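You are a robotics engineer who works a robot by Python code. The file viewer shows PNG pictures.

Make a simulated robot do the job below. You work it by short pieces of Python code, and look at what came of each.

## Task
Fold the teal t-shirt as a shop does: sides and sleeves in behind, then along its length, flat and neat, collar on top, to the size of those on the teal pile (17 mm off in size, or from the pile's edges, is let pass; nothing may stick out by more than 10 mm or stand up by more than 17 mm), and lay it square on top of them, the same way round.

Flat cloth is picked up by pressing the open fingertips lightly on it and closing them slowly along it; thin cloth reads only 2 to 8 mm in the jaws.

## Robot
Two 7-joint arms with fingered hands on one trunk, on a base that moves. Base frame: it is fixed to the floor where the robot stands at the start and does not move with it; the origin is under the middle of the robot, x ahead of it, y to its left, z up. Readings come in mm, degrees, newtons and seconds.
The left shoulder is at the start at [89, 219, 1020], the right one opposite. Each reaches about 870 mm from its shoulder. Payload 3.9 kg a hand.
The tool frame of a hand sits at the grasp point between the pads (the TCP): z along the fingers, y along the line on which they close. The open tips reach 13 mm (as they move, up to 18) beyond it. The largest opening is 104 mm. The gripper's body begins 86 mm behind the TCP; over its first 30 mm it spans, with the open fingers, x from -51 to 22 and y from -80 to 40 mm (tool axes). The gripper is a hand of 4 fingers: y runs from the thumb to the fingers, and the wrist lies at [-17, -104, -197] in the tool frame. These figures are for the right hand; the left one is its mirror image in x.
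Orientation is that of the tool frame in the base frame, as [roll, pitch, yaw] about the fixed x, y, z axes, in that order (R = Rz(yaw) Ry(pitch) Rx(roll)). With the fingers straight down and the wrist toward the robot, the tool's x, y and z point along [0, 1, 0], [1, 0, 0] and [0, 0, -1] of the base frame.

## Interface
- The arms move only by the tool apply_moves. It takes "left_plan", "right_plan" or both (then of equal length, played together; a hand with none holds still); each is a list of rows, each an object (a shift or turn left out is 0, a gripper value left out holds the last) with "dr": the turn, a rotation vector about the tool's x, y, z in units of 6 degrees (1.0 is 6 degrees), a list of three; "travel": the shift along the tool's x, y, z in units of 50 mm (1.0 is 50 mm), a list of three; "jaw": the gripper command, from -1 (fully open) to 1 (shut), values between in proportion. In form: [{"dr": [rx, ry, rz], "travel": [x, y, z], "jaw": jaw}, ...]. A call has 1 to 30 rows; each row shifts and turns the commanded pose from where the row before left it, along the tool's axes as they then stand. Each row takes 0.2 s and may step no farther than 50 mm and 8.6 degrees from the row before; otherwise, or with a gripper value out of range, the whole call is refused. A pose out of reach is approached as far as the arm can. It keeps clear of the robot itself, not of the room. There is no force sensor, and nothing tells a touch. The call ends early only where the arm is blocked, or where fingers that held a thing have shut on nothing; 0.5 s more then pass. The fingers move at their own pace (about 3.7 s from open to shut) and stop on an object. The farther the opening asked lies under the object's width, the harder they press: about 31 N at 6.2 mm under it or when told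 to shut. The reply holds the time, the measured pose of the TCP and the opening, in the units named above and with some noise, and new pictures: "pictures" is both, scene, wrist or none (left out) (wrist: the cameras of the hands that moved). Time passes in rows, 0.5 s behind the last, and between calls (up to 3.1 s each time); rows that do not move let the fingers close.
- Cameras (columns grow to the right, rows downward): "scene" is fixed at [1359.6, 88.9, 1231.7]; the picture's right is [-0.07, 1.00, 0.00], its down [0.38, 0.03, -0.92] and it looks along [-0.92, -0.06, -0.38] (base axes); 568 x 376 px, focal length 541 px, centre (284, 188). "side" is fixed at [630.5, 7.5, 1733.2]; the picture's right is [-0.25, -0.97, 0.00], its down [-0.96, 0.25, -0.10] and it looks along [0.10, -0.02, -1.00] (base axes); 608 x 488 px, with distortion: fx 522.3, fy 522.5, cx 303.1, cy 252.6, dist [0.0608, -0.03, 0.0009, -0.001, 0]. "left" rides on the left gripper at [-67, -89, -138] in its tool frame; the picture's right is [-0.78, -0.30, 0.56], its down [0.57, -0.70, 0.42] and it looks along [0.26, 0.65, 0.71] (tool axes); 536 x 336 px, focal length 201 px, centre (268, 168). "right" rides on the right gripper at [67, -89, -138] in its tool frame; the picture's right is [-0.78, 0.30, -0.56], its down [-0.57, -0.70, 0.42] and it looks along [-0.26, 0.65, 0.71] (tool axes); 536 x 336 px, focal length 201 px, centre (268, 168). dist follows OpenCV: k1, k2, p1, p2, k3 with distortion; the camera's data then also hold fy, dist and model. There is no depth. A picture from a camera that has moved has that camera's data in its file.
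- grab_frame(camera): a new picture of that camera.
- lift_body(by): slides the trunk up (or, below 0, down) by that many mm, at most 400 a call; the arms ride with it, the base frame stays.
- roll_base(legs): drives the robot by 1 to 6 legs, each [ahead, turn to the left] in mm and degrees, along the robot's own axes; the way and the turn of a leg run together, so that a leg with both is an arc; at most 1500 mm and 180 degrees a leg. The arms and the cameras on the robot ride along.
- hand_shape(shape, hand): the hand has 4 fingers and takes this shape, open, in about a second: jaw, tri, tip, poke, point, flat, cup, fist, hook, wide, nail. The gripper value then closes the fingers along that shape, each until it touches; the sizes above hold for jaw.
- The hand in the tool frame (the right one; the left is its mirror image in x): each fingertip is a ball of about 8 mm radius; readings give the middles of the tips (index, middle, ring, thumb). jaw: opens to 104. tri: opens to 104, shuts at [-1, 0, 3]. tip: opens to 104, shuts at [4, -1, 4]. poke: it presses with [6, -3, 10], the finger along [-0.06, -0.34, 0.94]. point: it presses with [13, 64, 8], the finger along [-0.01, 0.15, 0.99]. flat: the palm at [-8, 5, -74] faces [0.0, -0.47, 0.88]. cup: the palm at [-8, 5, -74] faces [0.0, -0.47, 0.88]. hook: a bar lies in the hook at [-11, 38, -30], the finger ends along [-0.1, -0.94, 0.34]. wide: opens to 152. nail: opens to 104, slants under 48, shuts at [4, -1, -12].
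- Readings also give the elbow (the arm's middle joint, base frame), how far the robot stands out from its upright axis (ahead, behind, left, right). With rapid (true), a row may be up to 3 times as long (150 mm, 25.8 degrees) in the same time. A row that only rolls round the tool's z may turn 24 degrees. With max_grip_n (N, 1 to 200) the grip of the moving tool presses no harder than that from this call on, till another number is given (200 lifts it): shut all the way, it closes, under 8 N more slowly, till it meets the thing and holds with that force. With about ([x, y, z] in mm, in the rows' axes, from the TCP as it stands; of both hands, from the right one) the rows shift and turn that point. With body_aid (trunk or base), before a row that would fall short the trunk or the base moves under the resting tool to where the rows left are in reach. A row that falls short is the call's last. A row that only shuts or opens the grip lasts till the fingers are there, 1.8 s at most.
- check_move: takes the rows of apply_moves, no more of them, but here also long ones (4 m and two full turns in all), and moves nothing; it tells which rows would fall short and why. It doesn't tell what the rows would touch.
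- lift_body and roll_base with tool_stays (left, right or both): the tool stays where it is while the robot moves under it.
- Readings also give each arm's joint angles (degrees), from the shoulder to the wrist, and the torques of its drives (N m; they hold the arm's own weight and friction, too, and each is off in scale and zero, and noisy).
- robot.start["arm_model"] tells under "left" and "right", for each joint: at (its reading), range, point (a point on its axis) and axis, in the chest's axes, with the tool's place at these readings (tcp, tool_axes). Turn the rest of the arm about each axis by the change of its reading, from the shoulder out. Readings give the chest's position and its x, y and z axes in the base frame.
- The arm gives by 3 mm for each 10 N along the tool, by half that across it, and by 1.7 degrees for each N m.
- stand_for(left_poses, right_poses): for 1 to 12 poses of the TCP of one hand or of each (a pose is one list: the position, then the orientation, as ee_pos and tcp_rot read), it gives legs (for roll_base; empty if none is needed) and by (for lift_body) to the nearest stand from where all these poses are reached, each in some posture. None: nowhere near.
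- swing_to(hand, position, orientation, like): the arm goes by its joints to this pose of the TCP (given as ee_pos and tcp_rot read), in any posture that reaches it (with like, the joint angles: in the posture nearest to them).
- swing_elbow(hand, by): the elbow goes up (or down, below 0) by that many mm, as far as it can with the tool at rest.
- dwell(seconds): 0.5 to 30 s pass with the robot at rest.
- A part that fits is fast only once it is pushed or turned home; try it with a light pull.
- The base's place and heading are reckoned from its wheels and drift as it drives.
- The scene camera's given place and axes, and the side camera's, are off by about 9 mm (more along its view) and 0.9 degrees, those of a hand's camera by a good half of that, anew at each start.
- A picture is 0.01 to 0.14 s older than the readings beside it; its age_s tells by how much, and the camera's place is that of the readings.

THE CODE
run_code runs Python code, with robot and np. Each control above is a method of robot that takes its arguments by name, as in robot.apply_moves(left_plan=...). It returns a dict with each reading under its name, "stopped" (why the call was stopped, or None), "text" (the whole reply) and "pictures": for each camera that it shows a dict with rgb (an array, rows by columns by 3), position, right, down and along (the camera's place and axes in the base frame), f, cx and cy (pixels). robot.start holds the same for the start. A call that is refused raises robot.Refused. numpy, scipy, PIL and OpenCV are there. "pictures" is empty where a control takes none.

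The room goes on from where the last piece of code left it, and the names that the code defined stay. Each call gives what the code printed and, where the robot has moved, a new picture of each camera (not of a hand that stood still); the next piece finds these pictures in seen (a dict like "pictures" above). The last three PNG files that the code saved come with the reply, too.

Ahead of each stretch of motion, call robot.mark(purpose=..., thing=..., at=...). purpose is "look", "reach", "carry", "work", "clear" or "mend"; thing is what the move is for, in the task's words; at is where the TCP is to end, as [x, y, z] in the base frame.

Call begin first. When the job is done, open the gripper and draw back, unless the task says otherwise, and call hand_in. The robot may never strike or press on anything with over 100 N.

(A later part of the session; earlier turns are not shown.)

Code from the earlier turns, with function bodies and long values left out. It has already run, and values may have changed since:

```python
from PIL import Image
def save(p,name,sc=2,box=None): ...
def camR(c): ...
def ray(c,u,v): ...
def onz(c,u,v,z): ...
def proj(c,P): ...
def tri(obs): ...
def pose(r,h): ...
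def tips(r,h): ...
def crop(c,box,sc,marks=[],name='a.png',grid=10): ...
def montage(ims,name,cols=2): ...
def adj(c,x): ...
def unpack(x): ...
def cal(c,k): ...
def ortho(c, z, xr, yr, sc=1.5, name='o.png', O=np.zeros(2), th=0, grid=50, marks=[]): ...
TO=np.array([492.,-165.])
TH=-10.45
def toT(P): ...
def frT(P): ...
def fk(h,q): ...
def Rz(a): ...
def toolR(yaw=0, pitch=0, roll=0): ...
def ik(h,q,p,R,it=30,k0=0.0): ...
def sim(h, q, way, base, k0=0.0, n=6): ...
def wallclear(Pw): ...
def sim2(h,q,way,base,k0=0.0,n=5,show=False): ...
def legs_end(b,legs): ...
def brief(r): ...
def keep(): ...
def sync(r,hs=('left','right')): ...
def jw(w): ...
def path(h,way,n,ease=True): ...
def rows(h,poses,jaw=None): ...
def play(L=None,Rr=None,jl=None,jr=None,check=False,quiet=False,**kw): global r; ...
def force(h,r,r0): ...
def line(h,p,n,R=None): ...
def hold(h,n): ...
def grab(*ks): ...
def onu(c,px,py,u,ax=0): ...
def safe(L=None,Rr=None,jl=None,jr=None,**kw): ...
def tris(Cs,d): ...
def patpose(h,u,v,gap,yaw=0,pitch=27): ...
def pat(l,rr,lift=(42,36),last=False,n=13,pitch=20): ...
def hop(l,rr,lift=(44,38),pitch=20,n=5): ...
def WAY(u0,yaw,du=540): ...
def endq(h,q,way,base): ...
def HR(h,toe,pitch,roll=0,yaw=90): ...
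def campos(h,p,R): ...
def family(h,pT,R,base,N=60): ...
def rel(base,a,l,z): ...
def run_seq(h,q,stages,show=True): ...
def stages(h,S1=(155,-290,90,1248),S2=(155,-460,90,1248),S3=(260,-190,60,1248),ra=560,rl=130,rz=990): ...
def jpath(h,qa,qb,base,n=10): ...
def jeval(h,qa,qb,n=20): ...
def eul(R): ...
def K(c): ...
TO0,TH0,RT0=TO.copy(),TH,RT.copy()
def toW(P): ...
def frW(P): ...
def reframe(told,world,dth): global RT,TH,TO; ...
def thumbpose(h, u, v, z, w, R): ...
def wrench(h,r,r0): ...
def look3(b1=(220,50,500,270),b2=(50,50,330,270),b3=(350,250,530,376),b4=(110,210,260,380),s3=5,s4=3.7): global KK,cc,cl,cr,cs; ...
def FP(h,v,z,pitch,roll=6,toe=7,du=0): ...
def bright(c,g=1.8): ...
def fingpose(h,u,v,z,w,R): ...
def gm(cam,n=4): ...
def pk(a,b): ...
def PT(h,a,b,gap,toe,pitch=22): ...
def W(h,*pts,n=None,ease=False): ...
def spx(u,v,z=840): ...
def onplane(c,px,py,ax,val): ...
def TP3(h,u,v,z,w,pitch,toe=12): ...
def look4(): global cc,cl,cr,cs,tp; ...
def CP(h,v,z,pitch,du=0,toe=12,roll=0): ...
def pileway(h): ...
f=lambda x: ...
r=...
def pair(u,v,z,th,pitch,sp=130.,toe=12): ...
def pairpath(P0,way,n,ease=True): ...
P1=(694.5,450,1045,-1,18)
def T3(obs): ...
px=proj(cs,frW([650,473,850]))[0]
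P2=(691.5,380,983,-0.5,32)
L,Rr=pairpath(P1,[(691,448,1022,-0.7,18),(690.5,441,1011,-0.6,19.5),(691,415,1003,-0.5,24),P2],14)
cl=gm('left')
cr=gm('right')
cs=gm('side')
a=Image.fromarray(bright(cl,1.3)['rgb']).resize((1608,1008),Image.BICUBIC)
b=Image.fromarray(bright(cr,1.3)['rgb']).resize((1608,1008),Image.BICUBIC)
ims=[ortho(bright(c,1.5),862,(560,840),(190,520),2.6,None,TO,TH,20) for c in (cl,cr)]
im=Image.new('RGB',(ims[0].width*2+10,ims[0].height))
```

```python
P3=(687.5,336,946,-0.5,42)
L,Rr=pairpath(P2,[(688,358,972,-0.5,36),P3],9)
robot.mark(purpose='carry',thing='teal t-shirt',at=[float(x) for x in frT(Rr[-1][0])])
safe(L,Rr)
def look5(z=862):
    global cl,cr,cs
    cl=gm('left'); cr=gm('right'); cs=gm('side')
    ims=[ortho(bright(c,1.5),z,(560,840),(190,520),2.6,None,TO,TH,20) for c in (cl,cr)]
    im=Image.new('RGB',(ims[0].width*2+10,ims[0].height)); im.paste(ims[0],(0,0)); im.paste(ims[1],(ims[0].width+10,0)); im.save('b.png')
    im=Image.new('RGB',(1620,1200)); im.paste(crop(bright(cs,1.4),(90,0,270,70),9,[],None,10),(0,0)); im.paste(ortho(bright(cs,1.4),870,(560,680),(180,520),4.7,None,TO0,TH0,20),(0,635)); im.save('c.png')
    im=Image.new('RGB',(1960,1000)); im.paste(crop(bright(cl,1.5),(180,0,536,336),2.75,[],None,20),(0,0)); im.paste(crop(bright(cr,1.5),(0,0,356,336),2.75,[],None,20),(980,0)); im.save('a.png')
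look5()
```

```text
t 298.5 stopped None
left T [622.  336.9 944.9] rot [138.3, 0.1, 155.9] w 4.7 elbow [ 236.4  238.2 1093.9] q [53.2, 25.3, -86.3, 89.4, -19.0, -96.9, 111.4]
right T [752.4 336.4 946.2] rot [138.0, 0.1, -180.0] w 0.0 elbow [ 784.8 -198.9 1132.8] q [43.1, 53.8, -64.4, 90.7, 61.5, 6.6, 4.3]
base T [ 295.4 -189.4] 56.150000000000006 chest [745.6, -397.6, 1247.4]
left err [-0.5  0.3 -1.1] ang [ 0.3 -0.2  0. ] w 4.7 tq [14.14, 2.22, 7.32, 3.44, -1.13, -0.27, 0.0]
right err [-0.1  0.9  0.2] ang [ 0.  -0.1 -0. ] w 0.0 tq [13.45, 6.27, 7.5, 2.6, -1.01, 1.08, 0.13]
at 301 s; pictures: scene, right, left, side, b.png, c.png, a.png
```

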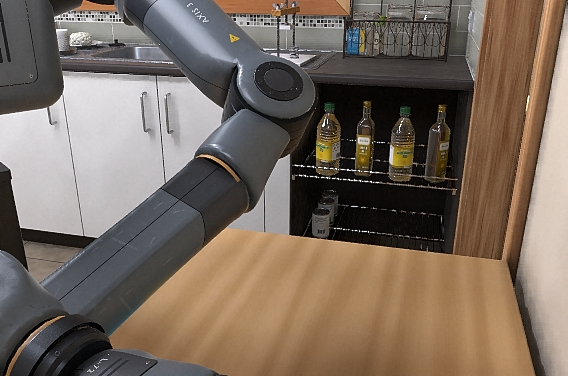

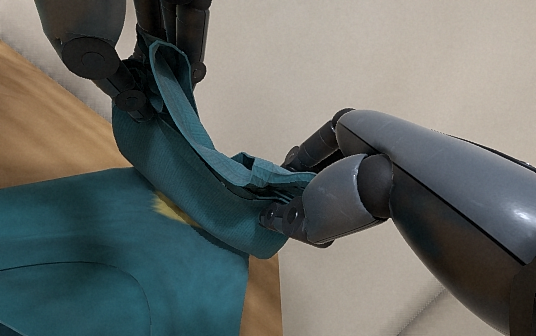

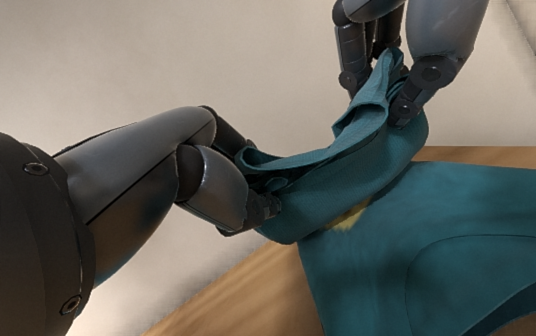

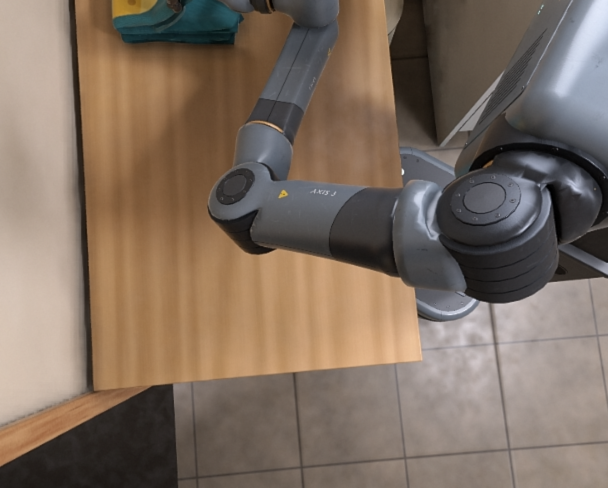

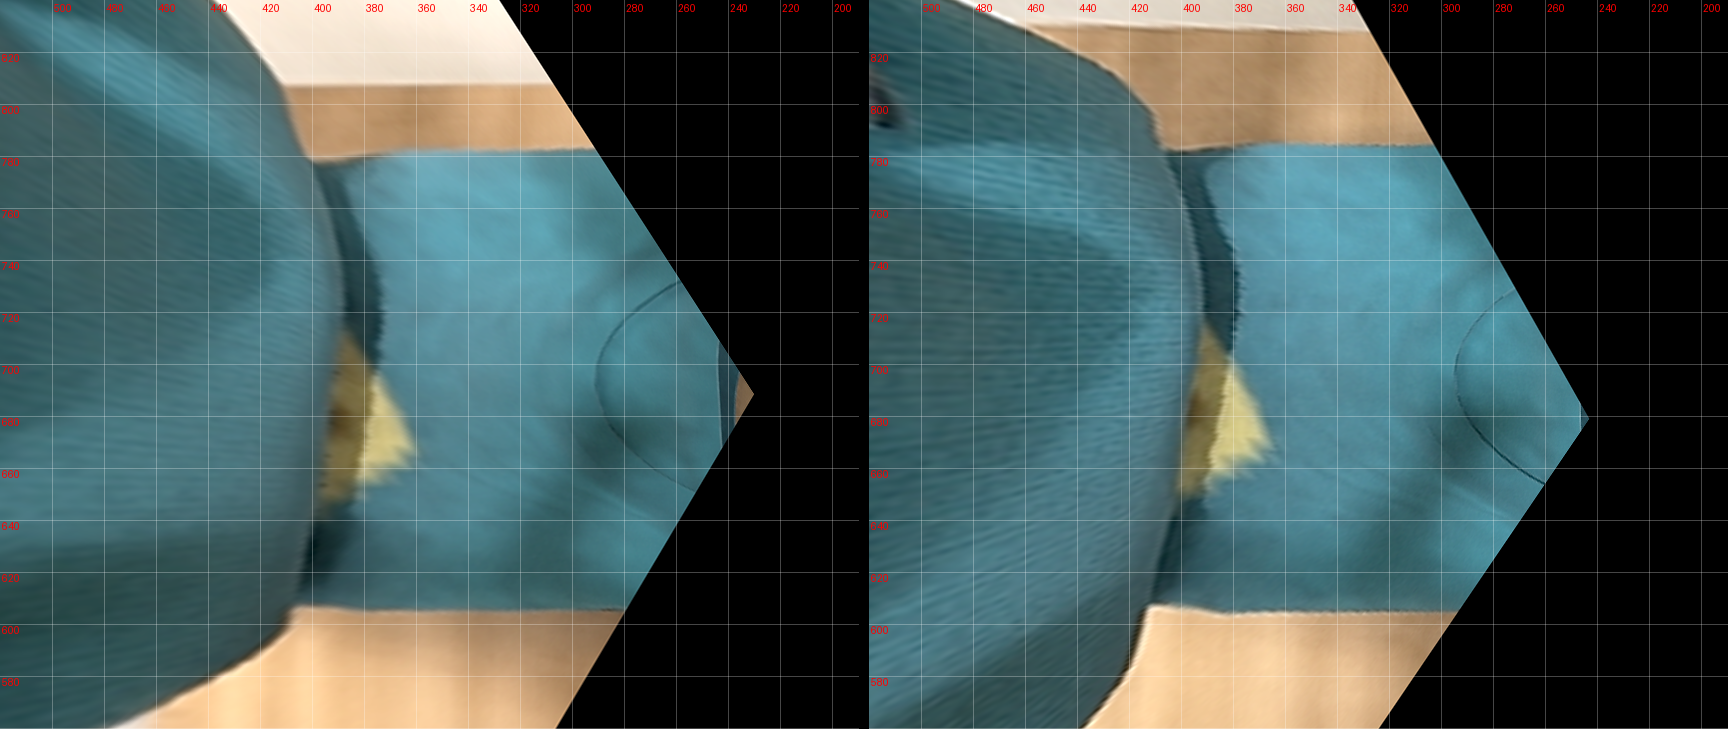

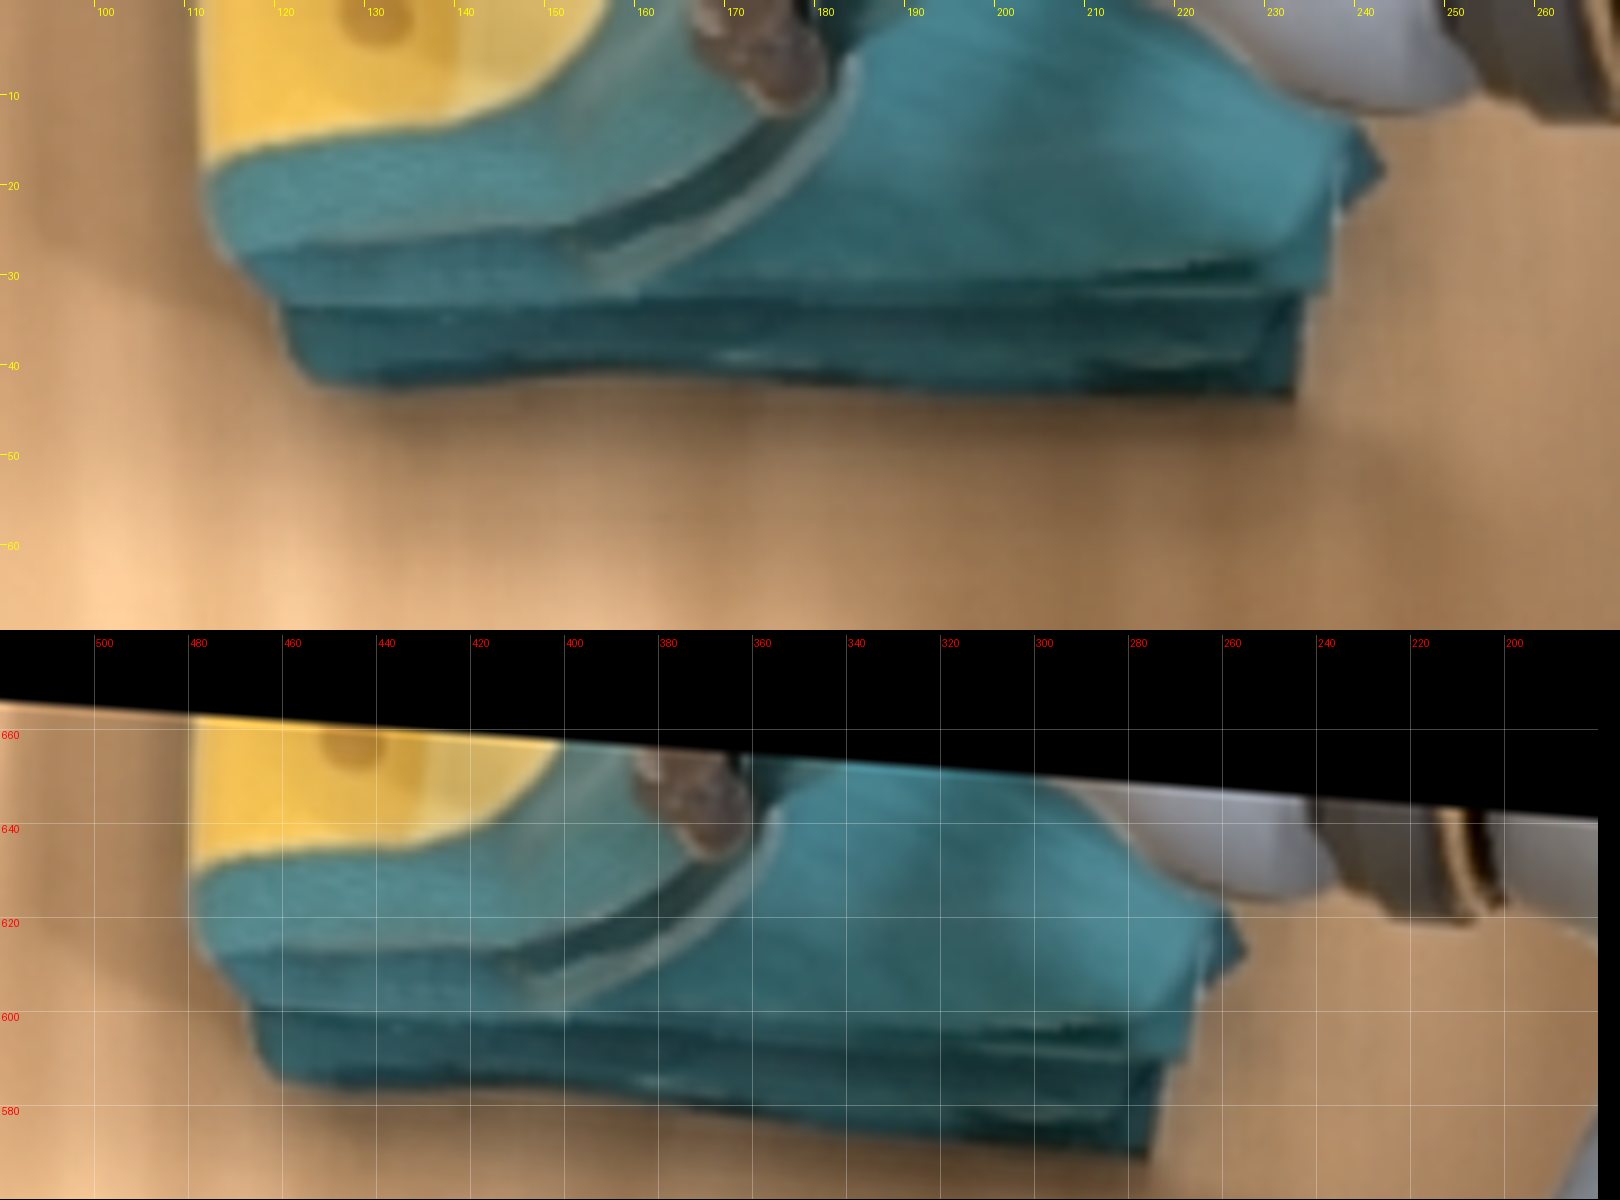

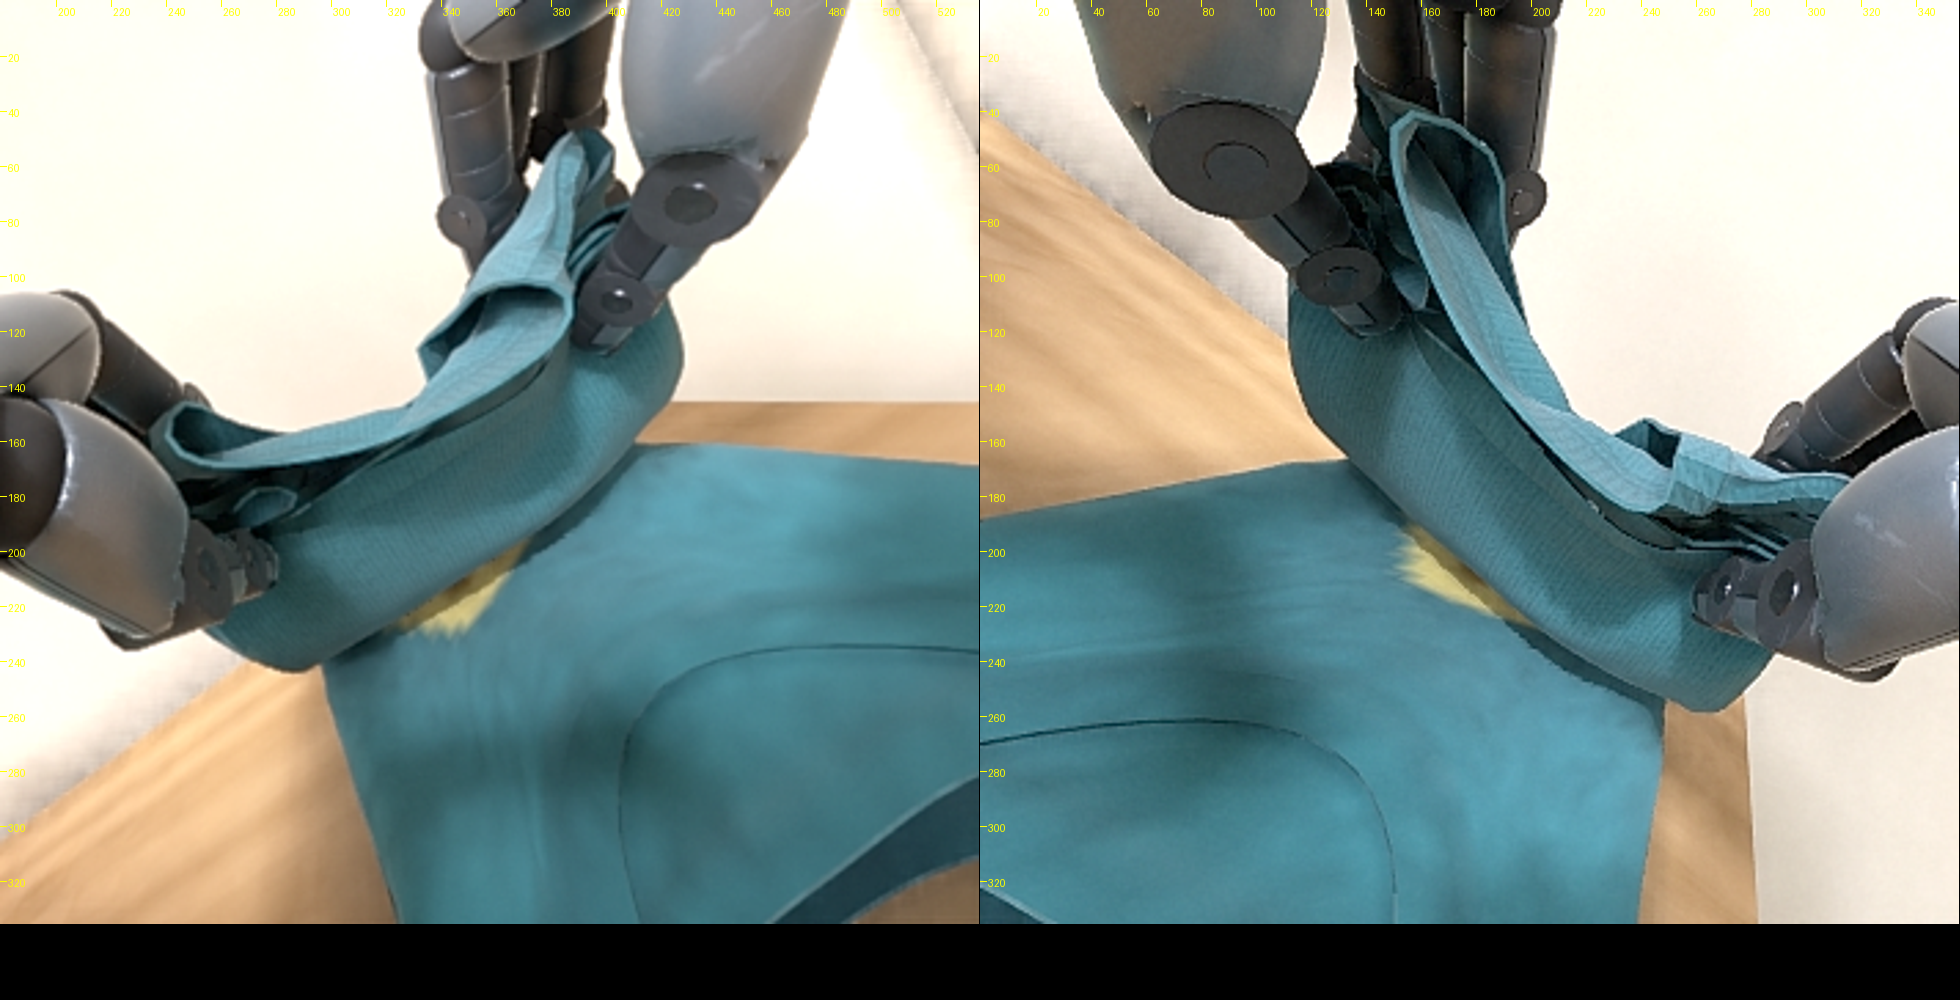

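```python
P4=(692,308.5,886,0,50)
L,Rr=pairpath(P3,[(689.5,320,918,-0.3,46),P4],9)
robot.mark(purpose='carry',thing='teal t-shirt',at=[float(x) for x in frT(Rr[-1][0])])
safe(L,Rr)
print(toT(tips(r,'left')),toT(tips(r,'right')))
look5()
```

```text
t 303.3 stopped None
left T [627.  308.2 886. ] rot [130.1, 0.0, 156.6] w 4.7 elbow [ 263.8  202.7 1065. ] q [50.3, 15.7, -95.2, 74.3, -26.0, -99.7, 121.1]
right T [756.8 308.7 887. ] rot [130.0, -0.1, -179.4] w 0.0 elbow [ 774.  -200.7 1109.9] q [40.2, 50.9, -73.3, 81.3, 56.6, 27.8, 6.9]
base T [ 295.4 -189.4] 56.150000000000006 chest [745.0, -398.5, 1247.3]
left err [-0.  -0.3  0. ] ang [ 0.1  0.  -0. ] w 4.7 tq [11.62, 0.16, 5.32, 2.52, -0.59, -0.15, 0.04]
right err [-0.2  0.2  1. ] ang [0.  0.1 0. ] w 0.0 tq [11.52, 6.16, 6.06, 2.05, -0.75, 0.73, 0.1]
[[636.9 318.4 892.7]
 [618.6 322.  893.5]
 [598.  317.6 889.6]
 [626.8 305.5 879.5]] [[747.1 316.7 891.1]
 [764.6 321.4 892.8]
 [785.8 317.3 889. ]
 [757.4 304.8 877.6]]
at 303 s; pictures: scene, right, left, side, b.png, c.png, a.png
```

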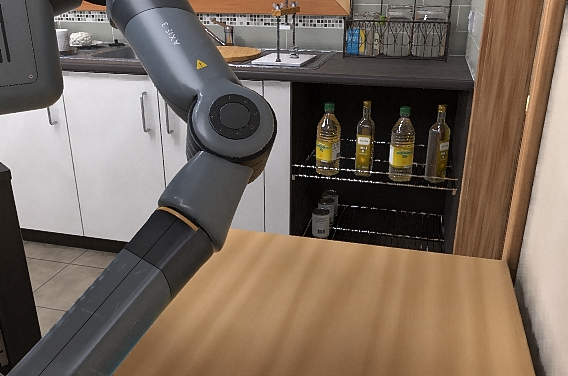

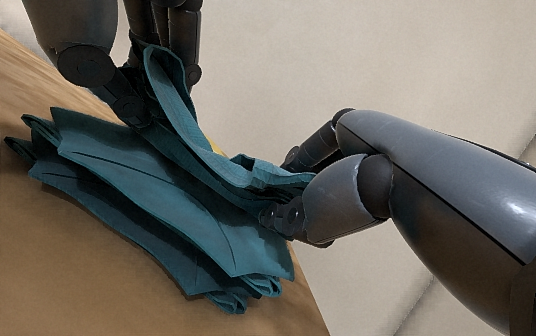

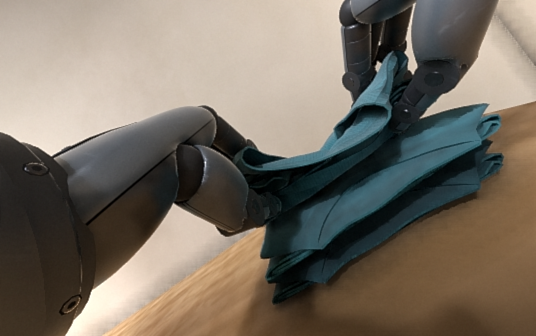

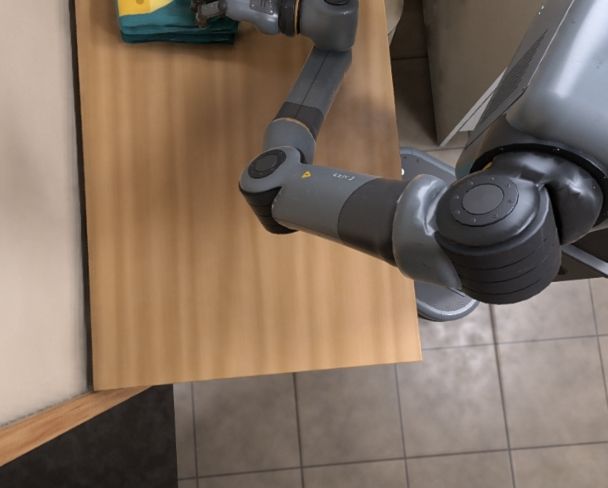

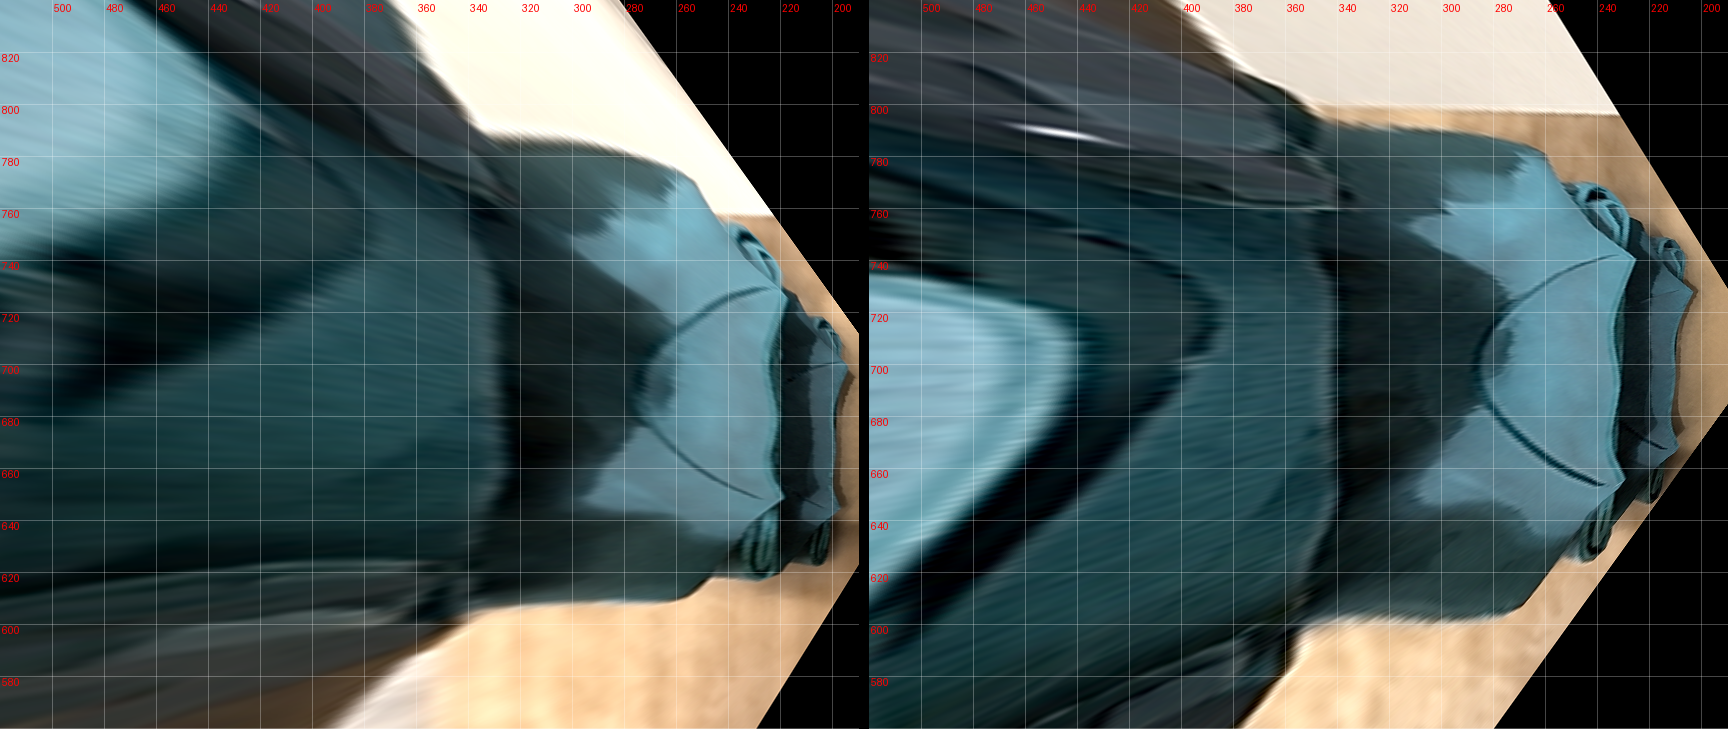

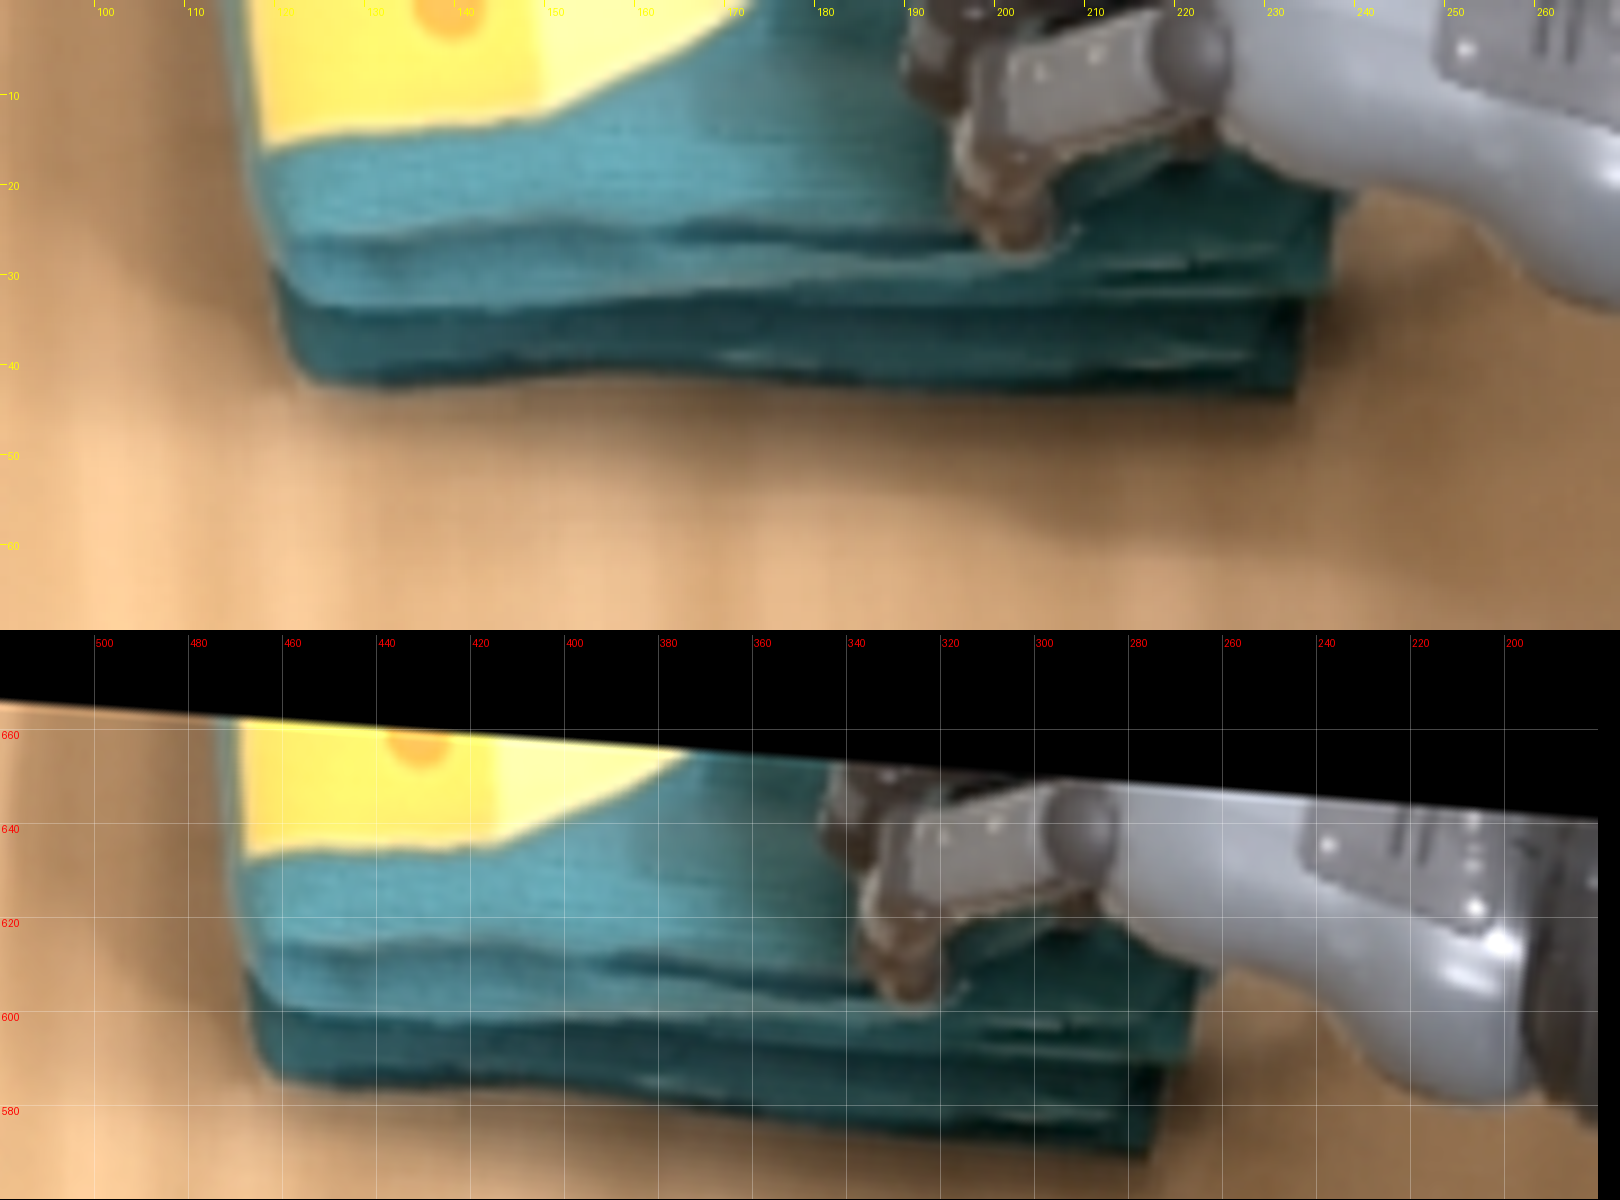

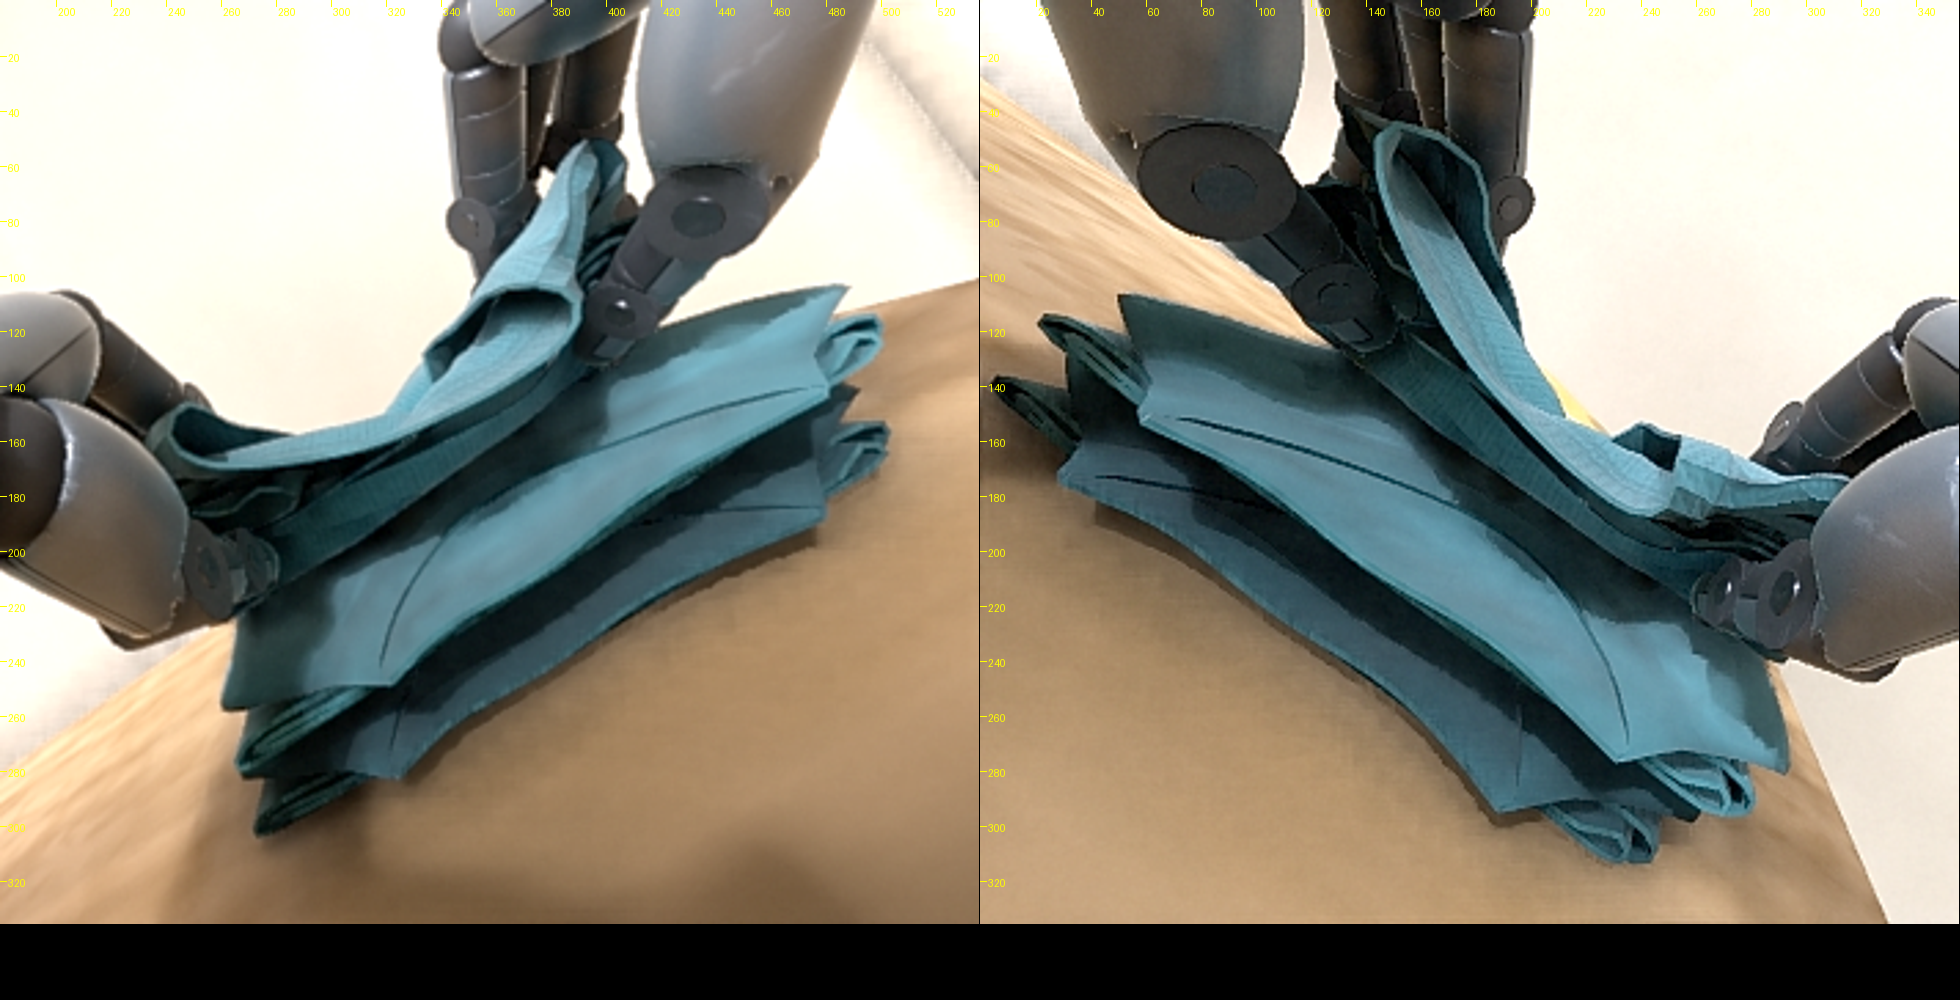

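```python
crop(bright(cl,1.7),(210,30,536,320),5.5,[],'a.png',10); crop(bright(cr,1.7),(0,30,326,320),5.5,[],'b.png',10)
print('pile neck L',T3([(cl,321.5,248.5),(cr,58,153)]),'R',T3([(cl,480.5,141.5),(cr,232,276)]))
print('pile shoulder L',T3([(cl,261,257),(cr,50,106.5)]),'R',T3([(cl,488,103.5),(cr,293,280)]))
print('pile hem L',T3([(cl,268,281),(cr,22,114)]),'R',T3([(cl,499.5,117),(cr,280,292)]))
print('low neck L',T3([(cl,326,282),(cr,28,173)]),'R',T3([(cl,478,188),(cr,189,294.5)]))
print('low hem L',T3([(cl,273,302),(cr,5,137)]),'R',T3([(cl,502,155),(cr,244,312)]))
print('my neck L',T3([(cl,238,153),(cr,148,44)]),'R',T3([(cl,393,50),(cr,316,174)]))
```

```text
pile neck L (array([646.6, 240.9, 854.5]), [array([-2.3, -3.1]), array([-3.8,  3.2])]) R (array([745.2, 241.6, 853.2]), [array([-2. , -1.1]), array([-0.9,  2. ])])
pile shoulder L (array([606.1, 269.7, 860. ]), [array([-1.5, -2.3]), array([-2.7,  2.2])]) R (array([787.6, 272.2, 857.5]), [array([-1.8, -1. ]), array([-0.7,  1.8])])
pile hem L (array([604.1, 261.2, 849.2]), [array([-2.8, -5.3]), array([-6.8,  4.3])]) R (array([782.1, 265.9, 848.8]), [array([-2.3, -1.2]), array([-0.8,  2.2])])
low neck L (array([637.1, 246.3, 835.6]), [array([-2.8, -4. ]), array([-5.2,  3.8])]) R (array([734. , 246.9, 830.9]), [array([-1.6, -0.9]), array([-0.8,  1.6])])
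low hem L (array([593.2, 273.3, 828.4]), [array([-1.8, -3.4]), array([-4.3,  2.8])]) R (array([770.8, 266.5, 827.1]), [array([-0.5, -0.2]), array([-0.1,  0.4])])
my neck L (array([637.5, 256.4, 923.9]), [array([0.6, 0.8]), array([ 0.6, -1.1])]) R (array([755.6, 264.2, 921.6]), [array([-1. , -1.7]), array([-1.3,  1.6])])
at 303 s; pictures: a.png, b.png
```

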